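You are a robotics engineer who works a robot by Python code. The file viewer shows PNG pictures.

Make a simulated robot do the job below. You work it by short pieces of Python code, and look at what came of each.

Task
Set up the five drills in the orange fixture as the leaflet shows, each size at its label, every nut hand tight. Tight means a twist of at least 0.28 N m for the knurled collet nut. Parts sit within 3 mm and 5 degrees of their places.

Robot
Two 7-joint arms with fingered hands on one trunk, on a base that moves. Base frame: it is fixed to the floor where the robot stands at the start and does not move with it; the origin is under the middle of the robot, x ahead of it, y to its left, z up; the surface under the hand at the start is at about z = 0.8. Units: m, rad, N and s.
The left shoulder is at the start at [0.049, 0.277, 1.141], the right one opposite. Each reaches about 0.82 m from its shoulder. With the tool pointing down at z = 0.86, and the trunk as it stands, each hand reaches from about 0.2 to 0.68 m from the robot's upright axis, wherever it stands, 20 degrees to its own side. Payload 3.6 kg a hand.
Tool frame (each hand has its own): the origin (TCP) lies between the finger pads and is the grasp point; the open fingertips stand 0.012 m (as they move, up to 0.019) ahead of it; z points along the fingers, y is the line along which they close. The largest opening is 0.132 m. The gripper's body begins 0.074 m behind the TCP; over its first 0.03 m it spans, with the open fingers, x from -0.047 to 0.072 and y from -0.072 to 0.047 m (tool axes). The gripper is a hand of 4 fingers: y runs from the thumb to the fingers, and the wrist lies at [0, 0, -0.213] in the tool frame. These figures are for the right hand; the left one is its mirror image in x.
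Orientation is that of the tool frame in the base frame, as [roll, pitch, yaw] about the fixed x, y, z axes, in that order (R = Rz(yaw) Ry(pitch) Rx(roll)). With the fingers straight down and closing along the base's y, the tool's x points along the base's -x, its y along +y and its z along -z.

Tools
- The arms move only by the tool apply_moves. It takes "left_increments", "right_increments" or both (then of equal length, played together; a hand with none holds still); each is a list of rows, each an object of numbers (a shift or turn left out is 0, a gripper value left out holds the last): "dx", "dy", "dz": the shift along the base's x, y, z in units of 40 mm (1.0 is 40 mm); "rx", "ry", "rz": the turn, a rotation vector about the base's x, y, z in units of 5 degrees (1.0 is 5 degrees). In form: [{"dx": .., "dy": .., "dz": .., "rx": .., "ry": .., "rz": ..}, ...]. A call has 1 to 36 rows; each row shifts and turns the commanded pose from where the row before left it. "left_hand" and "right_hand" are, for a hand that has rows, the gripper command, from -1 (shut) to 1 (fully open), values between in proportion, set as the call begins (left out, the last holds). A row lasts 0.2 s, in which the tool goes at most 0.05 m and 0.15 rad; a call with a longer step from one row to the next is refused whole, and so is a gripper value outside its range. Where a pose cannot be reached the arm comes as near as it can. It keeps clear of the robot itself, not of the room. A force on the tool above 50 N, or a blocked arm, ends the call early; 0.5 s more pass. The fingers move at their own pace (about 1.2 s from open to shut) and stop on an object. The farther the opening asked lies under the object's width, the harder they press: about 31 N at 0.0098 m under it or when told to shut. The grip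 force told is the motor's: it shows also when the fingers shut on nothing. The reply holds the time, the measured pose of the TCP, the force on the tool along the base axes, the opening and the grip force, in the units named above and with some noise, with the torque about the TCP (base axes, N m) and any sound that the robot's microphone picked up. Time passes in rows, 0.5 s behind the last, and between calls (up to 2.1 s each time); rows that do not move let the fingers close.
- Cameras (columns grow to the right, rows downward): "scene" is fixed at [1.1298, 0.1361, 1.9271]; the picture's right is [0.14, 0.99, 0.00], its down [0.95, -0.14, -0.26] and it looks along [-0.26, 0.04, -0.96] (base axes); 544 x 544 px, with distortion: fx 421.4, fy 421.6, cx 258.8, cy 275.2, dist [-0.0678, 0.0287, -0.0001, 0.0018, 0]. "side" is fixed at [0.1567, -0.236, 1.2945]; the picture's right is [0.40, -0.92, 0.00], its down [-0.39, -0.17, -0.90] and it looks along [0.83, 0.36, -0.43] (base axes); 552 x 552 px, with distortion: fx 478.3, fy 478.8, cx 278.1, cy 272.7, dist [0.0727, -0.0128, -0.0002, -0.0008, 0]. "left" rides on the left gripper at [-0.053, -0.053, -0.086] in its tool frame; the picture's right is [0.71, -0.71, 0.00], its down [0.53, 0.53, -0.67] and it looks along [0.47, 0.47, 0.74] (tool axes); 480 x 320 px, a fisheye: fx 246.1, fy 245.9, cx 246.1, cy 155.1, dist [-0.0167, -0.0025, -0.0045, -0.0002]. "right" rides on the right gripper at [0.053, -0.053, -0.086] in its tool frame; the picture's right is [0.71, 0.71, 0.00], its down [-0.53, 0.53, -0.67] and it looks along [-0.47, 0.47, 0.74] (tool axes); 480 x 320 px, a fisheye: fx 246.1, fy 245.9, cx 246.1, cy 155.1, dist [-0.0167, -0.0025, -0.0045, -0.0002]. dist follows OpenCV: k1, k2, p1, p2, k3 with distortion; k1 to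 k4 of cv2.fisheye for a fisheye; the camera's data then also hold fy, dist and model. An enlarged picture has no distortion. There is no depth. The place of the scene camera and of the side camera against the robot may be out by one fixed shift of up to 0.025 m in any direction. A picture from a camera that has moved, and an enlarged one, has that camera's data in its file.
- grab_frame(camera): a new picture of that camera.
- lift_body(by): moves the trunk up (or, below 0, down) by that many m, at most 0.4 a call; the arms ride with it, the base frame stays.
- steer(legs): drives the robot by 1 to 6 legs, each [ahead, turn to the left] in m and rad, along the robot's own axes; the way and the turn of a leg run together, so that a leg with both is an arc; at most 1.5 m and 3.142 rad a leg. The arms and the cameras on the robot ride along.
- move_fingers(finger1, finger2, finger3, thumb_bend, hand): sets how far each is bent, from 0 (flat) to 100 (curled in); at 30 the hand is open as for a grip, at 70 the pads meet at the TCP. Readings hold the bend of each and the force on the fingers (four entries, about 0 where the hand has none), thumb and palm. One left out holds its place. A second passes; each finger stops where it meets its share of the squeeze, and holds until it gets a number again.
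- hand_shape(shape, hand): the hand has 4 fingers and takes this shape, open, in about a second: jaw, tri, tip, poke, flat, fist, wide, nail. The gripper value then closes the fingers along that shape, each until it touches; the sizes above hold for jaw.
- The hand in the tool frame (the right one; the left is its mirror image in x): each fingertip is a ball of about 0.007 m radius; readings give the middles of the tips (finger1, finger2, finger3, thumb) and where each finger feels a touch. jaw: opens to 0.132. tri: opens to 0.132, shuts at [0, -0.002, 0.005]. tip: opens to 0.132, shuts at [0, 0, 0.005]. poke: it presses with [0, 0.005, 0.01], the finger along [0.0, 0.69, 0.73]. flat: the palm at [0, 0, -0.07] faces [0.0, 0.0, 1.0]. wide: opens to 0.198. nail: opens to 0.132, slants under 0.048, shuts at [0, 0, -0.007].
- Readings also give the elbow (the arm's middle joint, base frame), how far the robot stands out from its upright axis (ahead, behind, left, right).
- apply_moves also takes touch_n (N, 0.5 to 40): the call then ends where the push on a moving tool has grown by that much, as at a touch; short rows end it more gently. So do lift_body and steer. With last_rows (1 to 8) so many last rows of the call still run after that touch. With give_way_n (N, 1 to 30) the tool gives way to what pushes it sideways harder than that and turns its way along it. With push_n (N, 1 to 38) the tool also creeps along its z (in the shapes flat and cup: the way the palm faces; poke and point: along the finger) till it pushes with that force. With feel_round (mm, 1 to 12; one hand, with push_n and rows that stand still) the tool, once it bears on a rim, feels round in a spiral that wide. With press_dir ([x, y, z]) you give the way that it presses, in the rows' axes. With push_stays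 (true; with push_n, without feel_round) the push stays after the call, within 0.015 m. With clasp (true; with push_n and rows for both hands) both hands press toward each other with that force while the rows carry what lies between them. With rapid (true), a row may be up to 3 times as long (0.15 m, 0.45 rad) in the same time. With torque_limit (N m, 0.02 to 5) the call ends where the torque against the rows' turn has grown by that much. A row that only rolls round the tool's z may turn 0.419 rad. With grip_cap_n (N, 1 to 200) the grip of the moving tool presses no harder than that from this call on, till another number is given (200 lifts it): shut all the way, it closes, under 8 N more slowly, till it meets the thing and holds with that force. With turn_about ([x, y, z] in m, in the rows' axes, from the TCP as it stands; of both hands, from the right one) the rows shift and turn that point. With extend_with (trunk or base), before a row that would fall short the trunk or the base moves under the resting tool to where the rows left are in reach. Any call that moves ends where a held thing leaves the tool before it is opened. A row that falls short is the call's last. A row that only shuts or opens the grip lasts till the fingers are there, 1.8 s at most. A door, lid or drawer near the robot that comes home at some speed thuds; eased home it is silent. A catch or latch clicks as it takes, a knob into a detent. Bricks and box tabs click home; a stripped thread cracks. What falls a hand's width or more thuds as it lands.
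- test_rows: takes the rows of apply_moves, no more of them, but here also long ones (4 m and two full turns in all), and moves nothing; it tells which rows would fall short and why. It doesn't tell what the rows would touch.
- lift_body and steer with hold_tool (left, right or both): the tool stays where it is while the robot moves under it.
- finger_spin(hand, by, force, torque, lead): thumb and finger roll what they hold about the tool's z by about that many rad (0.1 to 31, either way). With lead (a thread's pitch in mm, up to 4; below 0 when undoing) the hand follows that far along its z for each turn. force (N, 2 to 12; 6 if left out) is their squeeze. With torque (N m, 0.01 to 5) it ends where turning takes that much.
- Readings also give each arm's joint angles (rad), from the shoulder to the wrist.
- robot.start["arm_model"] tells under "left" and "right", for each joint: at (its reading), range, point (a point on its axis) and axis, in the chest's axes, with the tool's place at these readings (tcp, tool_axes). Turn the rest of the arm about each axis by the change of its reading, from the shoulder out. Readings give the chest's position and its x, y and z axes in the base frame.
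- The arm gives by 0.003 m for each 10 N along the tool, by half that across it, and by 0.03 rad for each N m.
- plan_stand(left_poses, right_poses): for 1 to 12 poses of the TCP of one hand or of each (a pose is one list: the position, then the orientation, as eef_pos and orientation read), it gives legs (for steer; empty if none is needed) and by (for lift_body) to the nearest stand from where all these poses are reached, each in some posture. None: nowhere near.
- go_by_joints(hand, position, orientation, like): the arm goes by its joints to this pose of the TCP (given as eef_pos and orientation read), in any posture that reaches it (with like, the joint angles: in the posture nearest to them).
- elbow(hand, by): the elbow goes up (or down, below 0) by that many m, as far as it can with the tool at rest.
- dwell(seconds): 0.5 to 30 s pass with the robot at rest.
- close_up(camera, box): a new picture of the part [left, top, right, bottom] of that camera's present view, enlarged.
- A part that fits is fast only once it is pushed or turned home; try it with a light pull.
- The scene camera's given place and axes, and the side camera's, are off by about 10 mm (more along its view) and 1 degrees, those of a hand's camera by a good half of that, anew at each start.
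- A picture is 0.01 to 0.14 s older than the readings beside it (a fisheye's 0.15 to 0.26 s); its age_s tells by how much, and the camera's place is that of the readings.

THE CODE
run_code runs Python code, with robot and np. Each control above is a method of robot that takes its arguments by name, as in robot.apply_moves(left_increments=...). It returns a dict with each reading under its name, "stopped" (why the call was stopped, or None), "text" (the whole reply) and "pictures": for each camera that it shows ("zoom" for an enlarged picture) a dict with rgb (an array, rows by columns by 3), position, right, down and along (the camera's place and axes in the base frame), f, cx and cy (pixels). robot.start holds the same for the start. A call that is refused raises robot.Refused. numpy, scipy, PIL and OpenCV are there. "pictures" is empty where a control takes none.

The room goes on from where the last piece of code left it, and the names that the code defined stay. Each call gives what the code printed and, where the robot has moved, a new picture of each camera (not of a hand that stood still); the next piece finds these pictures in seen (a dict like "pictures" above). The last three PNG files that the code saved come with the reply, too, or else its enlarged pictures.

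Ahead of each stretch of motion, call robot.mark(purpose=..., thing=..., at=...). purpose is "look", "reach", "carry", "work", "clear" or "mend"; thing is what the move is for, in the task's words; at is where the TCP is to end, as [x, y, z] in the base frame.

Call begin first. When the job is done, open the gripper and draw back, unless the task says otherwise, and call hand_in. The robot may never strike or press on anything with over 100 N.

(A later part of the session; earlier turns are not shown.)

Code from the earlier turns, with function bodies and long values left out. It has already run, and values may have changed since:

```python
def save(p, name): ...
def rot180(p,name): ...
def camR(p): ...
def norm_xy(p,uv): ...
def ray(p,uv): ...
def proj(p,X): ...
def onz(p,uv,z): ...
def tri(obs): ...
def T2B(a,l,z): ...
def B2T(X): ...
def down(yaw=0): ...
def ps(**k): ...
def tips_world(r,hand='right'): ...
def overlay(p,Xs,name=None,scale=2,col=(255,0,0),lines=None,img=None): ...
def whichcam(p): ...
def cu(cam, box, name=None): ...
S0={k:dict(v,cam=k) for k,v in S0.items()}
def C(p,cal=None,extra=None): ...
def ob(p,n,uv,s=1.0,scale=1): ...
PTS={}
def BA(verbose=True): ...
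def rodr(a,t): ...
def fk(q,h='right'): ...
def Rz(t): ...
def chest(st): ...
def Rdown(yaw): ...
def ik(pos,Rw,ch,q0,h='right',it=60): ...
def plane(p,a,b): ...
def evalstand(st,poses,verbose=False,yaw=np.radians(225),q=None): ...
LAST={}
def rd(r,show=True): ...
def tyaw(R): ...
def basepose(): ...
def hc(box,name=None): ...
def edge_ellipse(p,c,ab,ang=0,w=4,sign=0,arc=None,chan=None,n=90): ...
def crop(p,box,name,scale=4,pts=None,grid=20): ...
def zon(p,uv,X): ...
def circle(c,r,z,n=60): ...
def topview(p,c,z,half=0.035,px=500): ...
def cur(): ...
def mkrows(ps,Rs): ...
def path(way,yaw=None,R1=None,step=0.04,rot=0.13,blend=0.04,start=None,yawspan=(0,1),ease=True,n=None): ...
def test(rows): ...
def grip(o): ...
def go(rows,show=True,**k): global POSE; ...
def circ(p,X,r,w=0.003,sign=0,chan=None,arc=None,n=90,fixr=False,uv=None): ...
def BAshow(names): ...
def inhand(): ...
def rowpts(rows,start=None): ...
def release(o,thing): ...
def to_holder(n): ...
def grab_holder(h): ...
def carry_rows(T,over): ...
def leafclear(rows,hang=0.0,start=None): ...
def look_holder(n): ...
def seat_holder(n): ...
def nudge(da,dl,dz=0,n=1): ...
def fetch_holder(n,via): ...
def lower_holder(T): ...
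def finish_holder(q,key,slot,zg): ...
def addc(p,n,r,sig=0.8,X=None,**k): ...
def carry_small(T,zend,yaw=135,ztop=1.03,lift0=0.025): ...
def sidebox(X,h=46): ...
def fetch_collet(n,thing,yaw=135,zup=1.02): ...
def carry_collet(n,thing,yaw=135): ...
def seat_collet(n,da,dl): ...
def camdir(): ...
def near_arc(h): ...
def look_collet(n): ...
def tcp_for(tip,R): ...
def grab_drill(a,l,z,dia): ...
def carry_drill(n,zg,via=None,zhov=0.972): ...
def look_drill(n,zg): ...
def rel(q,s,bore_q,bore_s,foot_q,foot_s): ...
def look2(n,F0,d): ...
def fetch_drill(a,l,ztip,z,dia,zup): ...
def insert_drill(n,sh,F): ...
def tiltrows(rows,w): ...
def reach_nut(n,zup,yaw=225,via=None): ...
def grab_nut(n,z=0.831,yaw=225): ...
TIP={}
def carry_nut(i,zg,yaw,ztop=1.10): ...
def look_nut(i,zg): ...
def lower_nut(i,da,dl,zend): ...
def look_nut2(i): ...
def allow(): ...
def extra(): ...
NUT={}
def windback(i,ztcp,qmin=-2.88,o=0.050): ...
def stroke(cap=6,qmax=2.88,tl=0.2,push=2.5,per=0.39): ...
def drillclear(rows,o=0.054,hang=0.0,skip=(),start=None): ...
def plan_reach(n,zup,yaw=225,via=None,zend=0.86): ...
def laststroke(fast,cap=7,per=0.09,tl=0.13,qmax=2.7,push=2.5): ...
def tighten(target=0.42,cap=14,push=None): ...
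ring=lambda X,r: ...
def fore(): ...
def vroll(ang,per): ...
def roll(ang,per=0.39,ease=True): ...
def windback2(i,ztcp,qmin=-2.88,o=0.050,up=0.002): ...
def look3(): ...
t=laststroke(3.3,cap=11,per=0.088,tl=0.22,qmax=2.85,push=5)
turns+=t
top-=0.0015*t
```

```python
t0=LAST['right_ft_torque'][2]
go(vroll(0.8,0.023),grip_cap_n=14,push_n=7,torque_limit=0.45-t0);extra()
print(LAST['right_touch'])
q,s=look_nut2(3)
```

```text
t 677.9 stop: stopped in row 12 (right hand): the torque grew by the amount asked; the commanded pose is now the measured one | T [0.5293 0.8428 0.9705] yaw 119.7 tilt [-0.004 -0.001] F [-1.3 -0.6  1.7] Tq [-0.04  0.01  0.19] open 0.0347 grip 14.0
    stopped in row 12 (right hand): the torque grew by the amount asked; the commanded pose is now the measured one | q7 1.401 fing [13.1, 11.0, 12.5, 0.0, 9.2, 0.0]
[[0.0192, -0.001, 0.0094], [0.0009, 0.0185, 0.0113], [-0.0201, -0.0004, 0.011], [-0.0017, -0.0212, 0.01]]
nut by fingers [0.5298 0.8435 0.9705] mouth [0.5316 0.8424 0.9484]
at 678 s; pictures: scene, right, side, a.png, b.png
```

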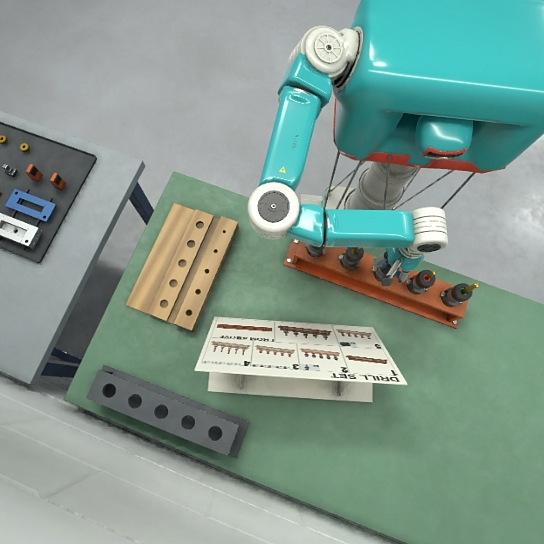

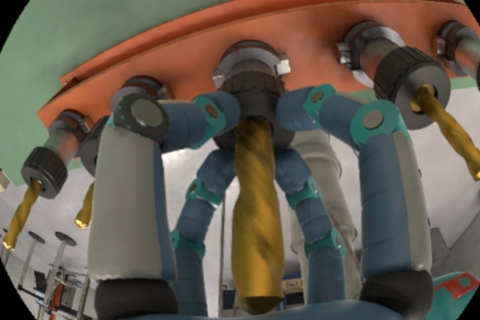

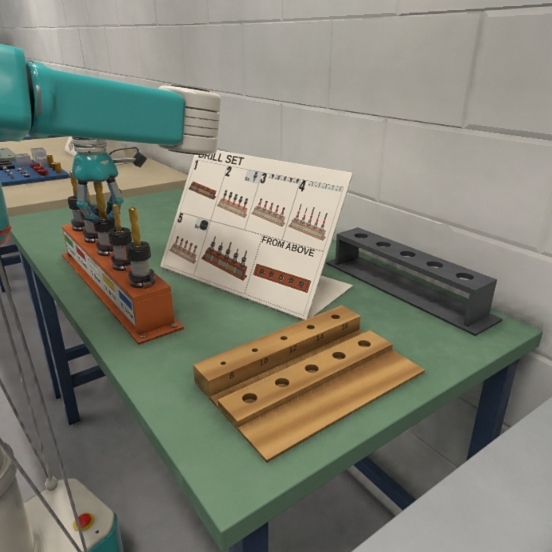

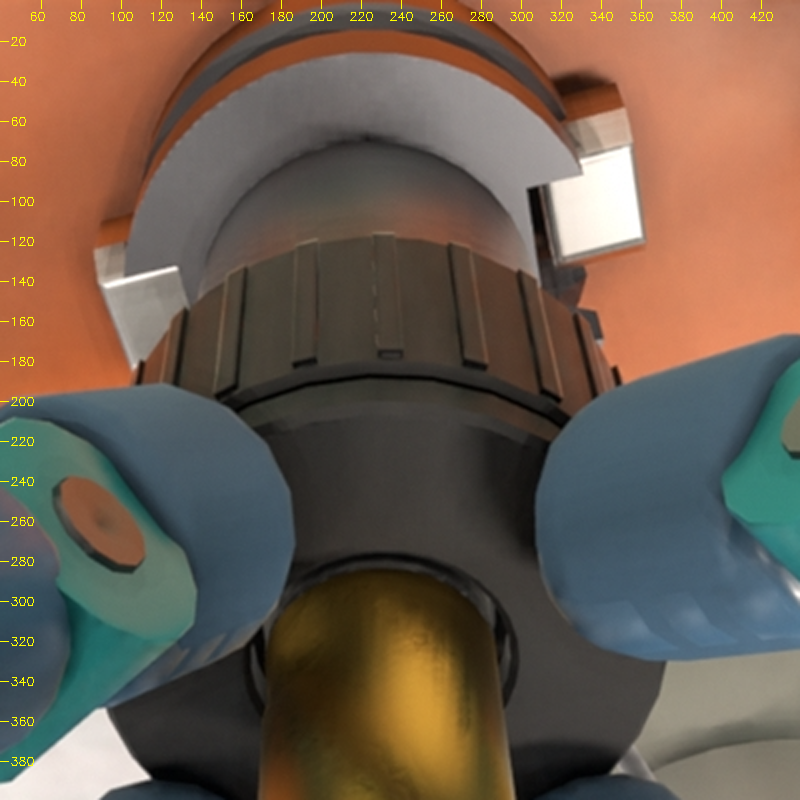

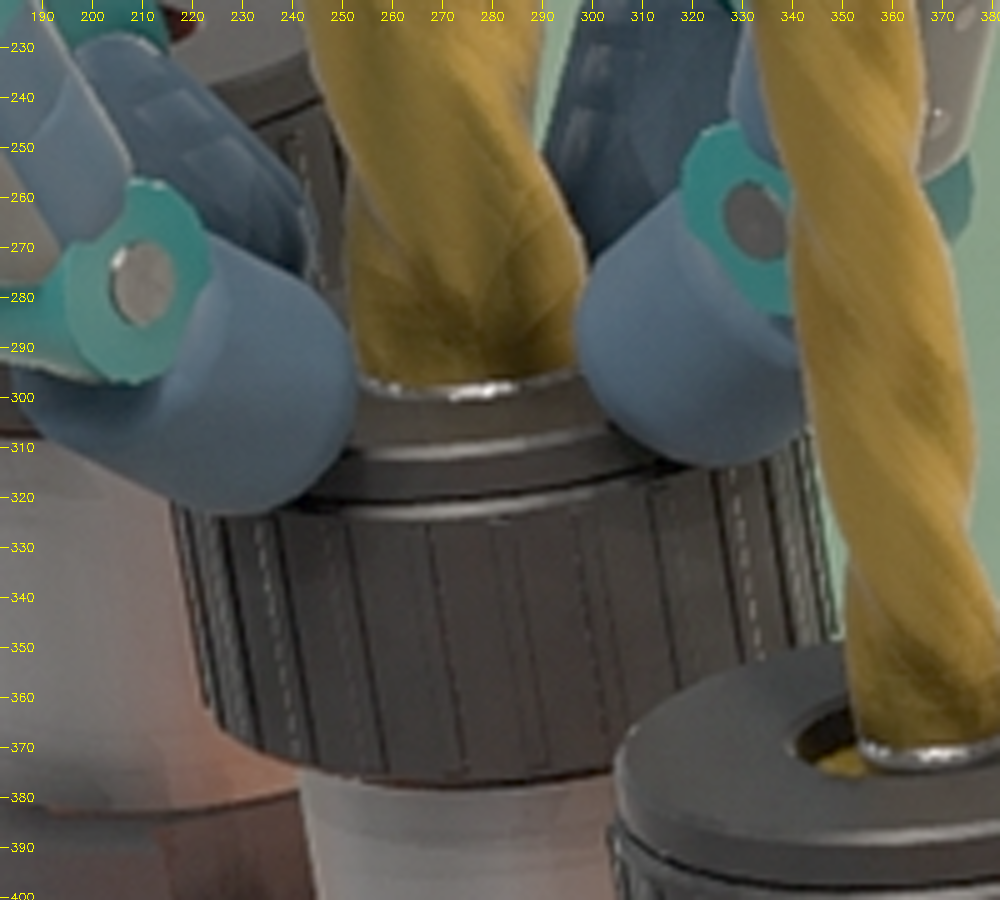

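```python
go(vroll(0.054,0.018)+[{}],push_n=6);extra()
print(LAST['right_touch'])
q,s=look_nut2(3)
```

```text
t 678.9 stop: None | T [0.5291 0.8428 0.9704] yaw 117.0 tilt [-0.003  0.001] F [-0.1 -1.3  6.1] Tq [-0.04  0.06  0.53] open 0.0347 grip 13.4
     | q7 1.445 fing [14.0, 11.6, 13.3, 0.1, 9.7, 0.1]
[[0.0186, -0.0005, 0.0098], [0.0006, 0.0182, 0.0107], [-0.0198, -0.0005, 0.011], [0.0, -0.0202, 0.0102]]
nut by fingers [0.5297 0.8435 0.9704] mouth [0.5316 0.8424 0.9484]
at 679 s; pictures: scene, side, a.png, b.png
```

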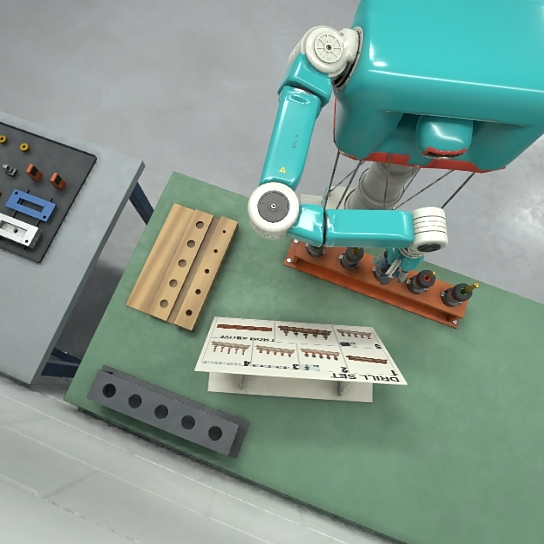

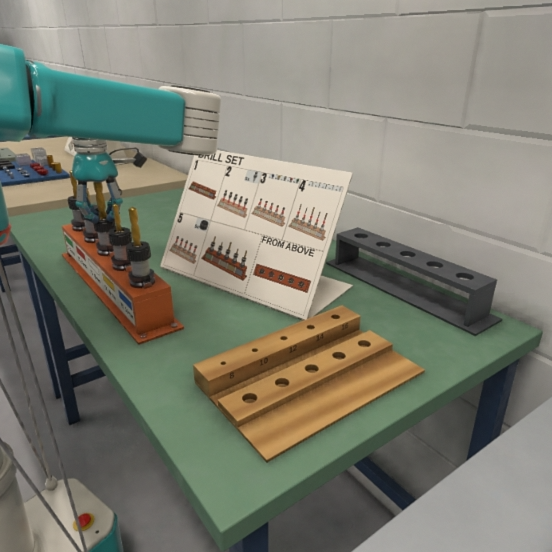

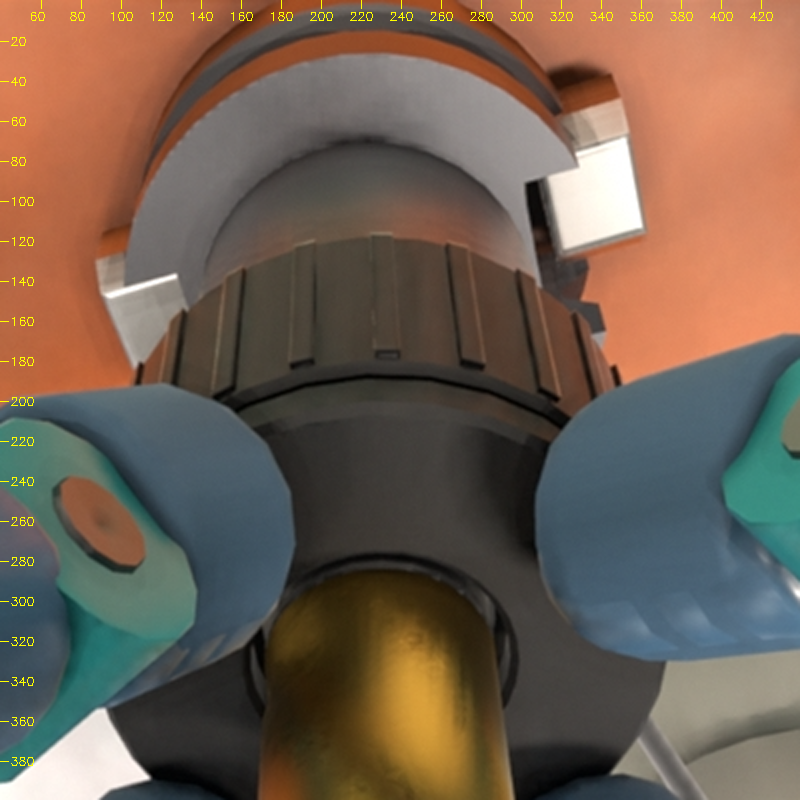

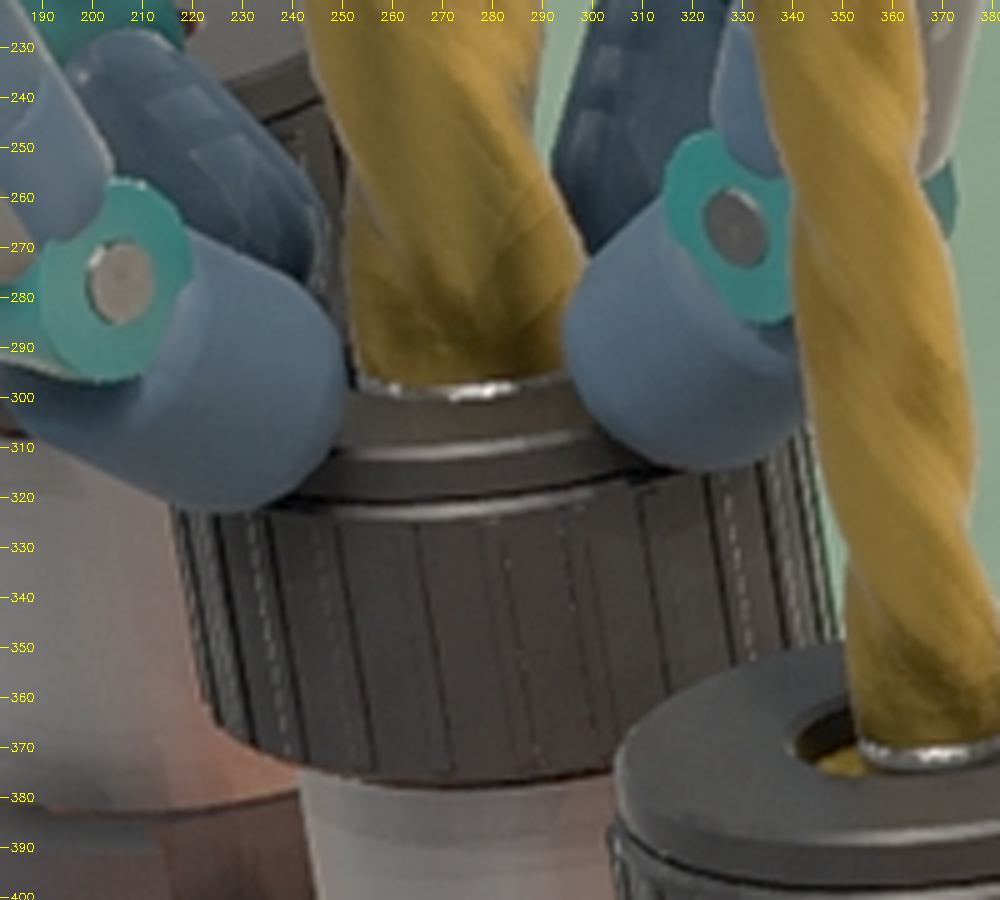

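```python
end=(0.45,0.66,1.15)
robot.mark(purpose='clear',thing='collet nut on T3',at=list(T2B(*end)))
go(nudge(0.001,0,0.004),right_hand=grip(0.058))
c=B2T(cur()[0])
rows=path([(0.5316,0.842,1.0),(0.5316,0.842,1.085)],blend=0.01)
dc=drillclear(rows,0.058);print(dc);assert min(dc.values())>0.008
go(rows)
rows=path([(0.52,0.82,1.12),end],yaw=135,blend=0.03);test(rows);dc=drillclear(rows,0.132);print(dc);assert min(dc.values())>0.015
go(rows,right_hand=1,grip_cap_n=200);fore()
```

```text
t 679.5 stop: None | T [0.5327 0.8429 0.9716] yaw 116.4 tilt [-0.004  0.   ] F [-0.2  0.9  0. ] Tq [ 0.01 -0.    0.02] open 0.0484 grip 0.1
{1: 0.114, 2: 0.027, 3: 0.019, 4: 0.028, 5: 0.113}
t 681.6 stop: None | T [0.5288 0.8416 1.0832] yaw 116.1 tilt [-0.003  0.001] F [-0.9 -0.1 -0.7] Tq [-0.03 -0.01 -0.02] open 0.0588 grip 0.0
8 rows: right hand would fall short: row 7, 8 (row 7: joint 4, 6 at its end (1 is at the shoulder); short by 0.004 m and 0.0 rad; another posture of the arm reaches the last pose; with extend_with the robot looks for a place from which the rows are in reach)
right fingertips at the last pose, as now bent (base frame): [[0.73, 0.314, 1.147], [0.685, 0.339, 1.147], [0.711, 0.383, 1.147], [0.755, 0.358, 1.147]]
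{1: 0.116, 2: 0.075, 3: 0.063, 4: 0.062, 5: 0.088}
t 683.7 stop: None | T [0.4567 0.6674 1.1507] yaw 134.3 tilt [0.005 0.005] F [-1.2  0.2 -0.5] Tq [-0.02 -0.03  0.02] open 0.1319 grip 0.0
   elbow [0.5965 0.4528 1.2331] forearm axis to tips 0.281 leaf 0.371
at 684 s; pictures: scene, right, side
```

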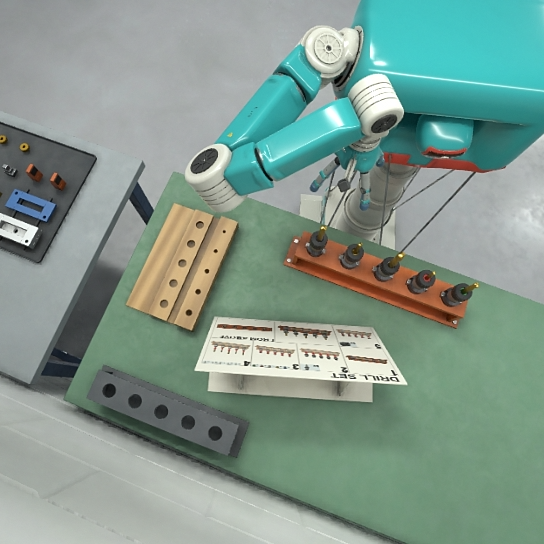

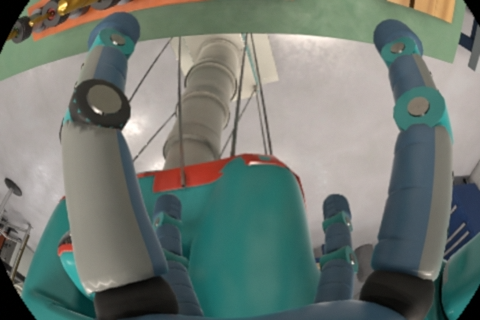

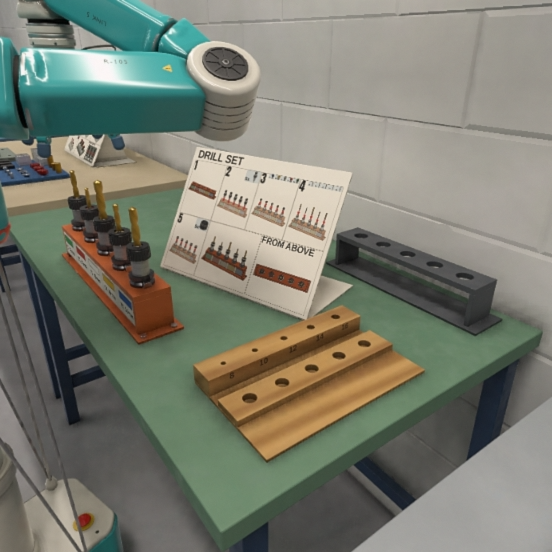

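```python
s=cu('side',[35,160,205,345]);s2=dict(s,rgb=np.clip(255*(s['rgb']/255.)**0.7,0,255).astype(np.uint8))
overlay(C(s2),[TIP[i] for i in range(1,6)]+[np.r_[PTS['m%d'%i][:2],0.9627] for i in range(1,6)],'a.png')
c=cu('scene',[275,205,485,345]);overlay(C(c),[TIP[i] for i in range(1,6)],'b.png')
l=cu('side',[160,140,360,325]);overlay(C(l),np.zeros((0,3)).tolist() or [TIP[1]],'c.png')
for i in range(1,6):
    m=PTS['m%d'%i];ss=cu('side',sidebox(m,46));uu=proj(C(S0['scene']),m)[0];cc=cu('scene',[uu[0]-45,uu[1]-45,uu[0]+45,uu[1]+45])
    X=np.r_[m[:2],0.9627]
    try:
        u1,Y1,r1,p1=circ(ss,X,0.019,0.002,0,arc=lambda d:10<d<50 or 100<d<140 or 200<d<310,fixr=True)
        u2,Y2,r2,p2=circ(cc,X,0.019,0.002,0,arc=lambda d:d<100 or d>260,fixr=True)
        Z,e=tri([(C(ss),u1),(C(cc),u2)]);print(i,'nut top',B2T(Z),e,len(p1),len(p2))
    except Exception as ex: print(i,ex)
```

```text
1 nut top [0.5311 1.0229 0.9625] [0.0001, 0.0001] 12 23
2 nut top [0.5312 0.9316 0.9622] [0.0002, 0.0002] 17 33
3 nut top [0.5319 0.8445 0.9612] [0.0012, 0.0012] 21 29
4 nut top [0.5324 0.7525 0.9628] [0.0001, 0.0001] 26 43
5 nut top [0.5327 0.6617 0.9626] [0.0, 0.0] 25 43
at 684 s; pictures: a.png, b.png, c.png
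```

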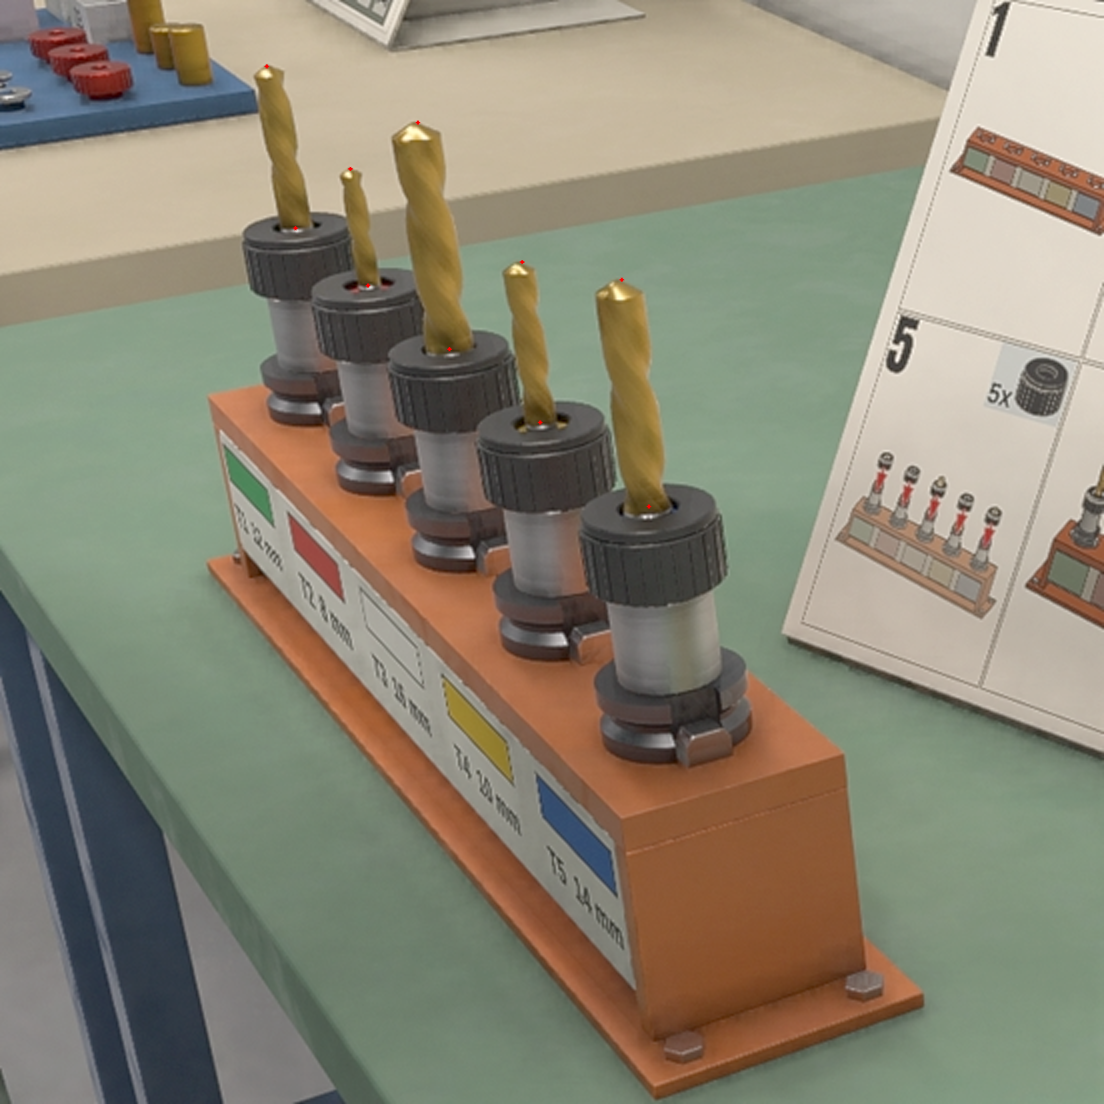

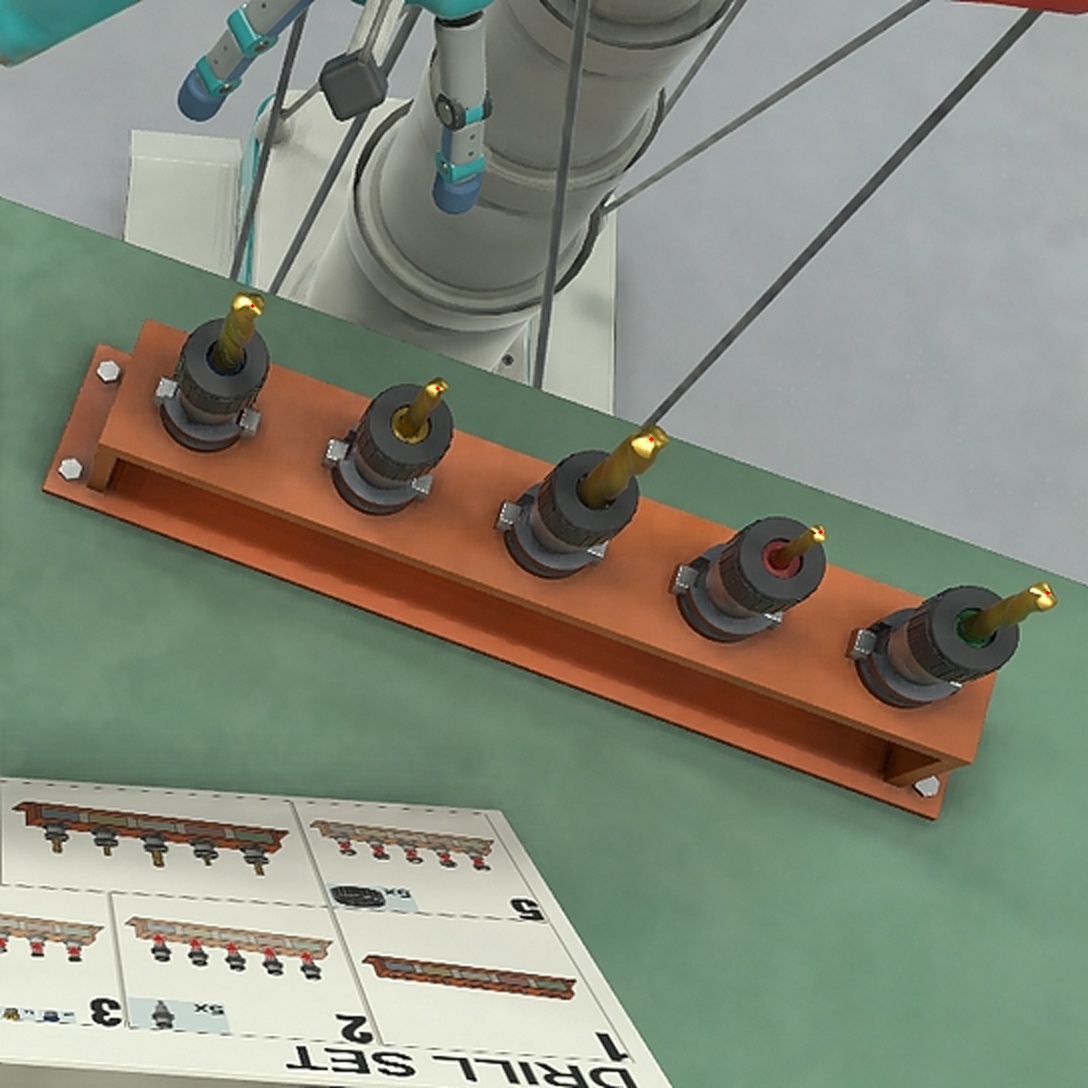

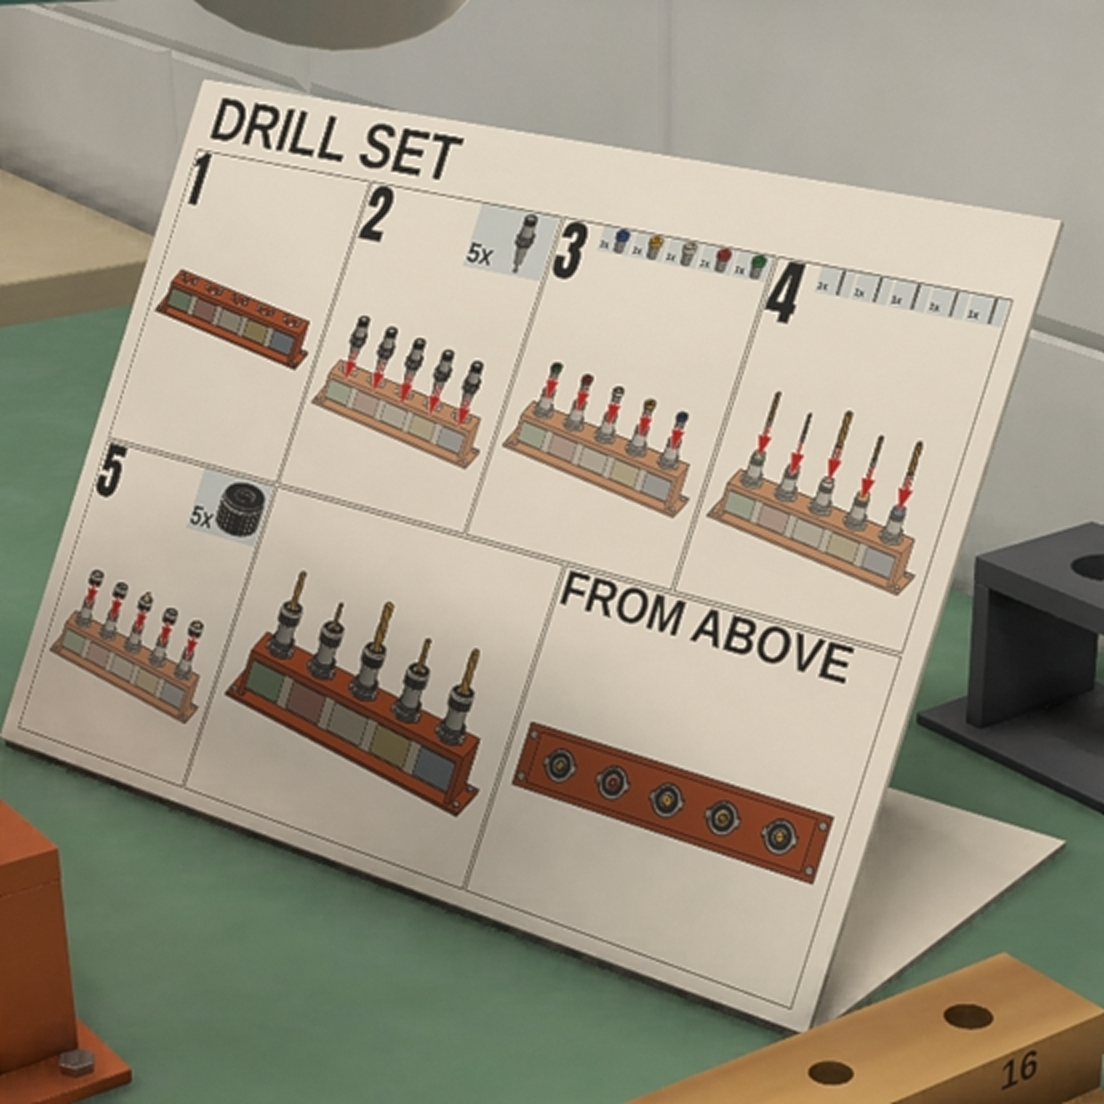

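Request:
hand_in()

```text
Handed in.
```

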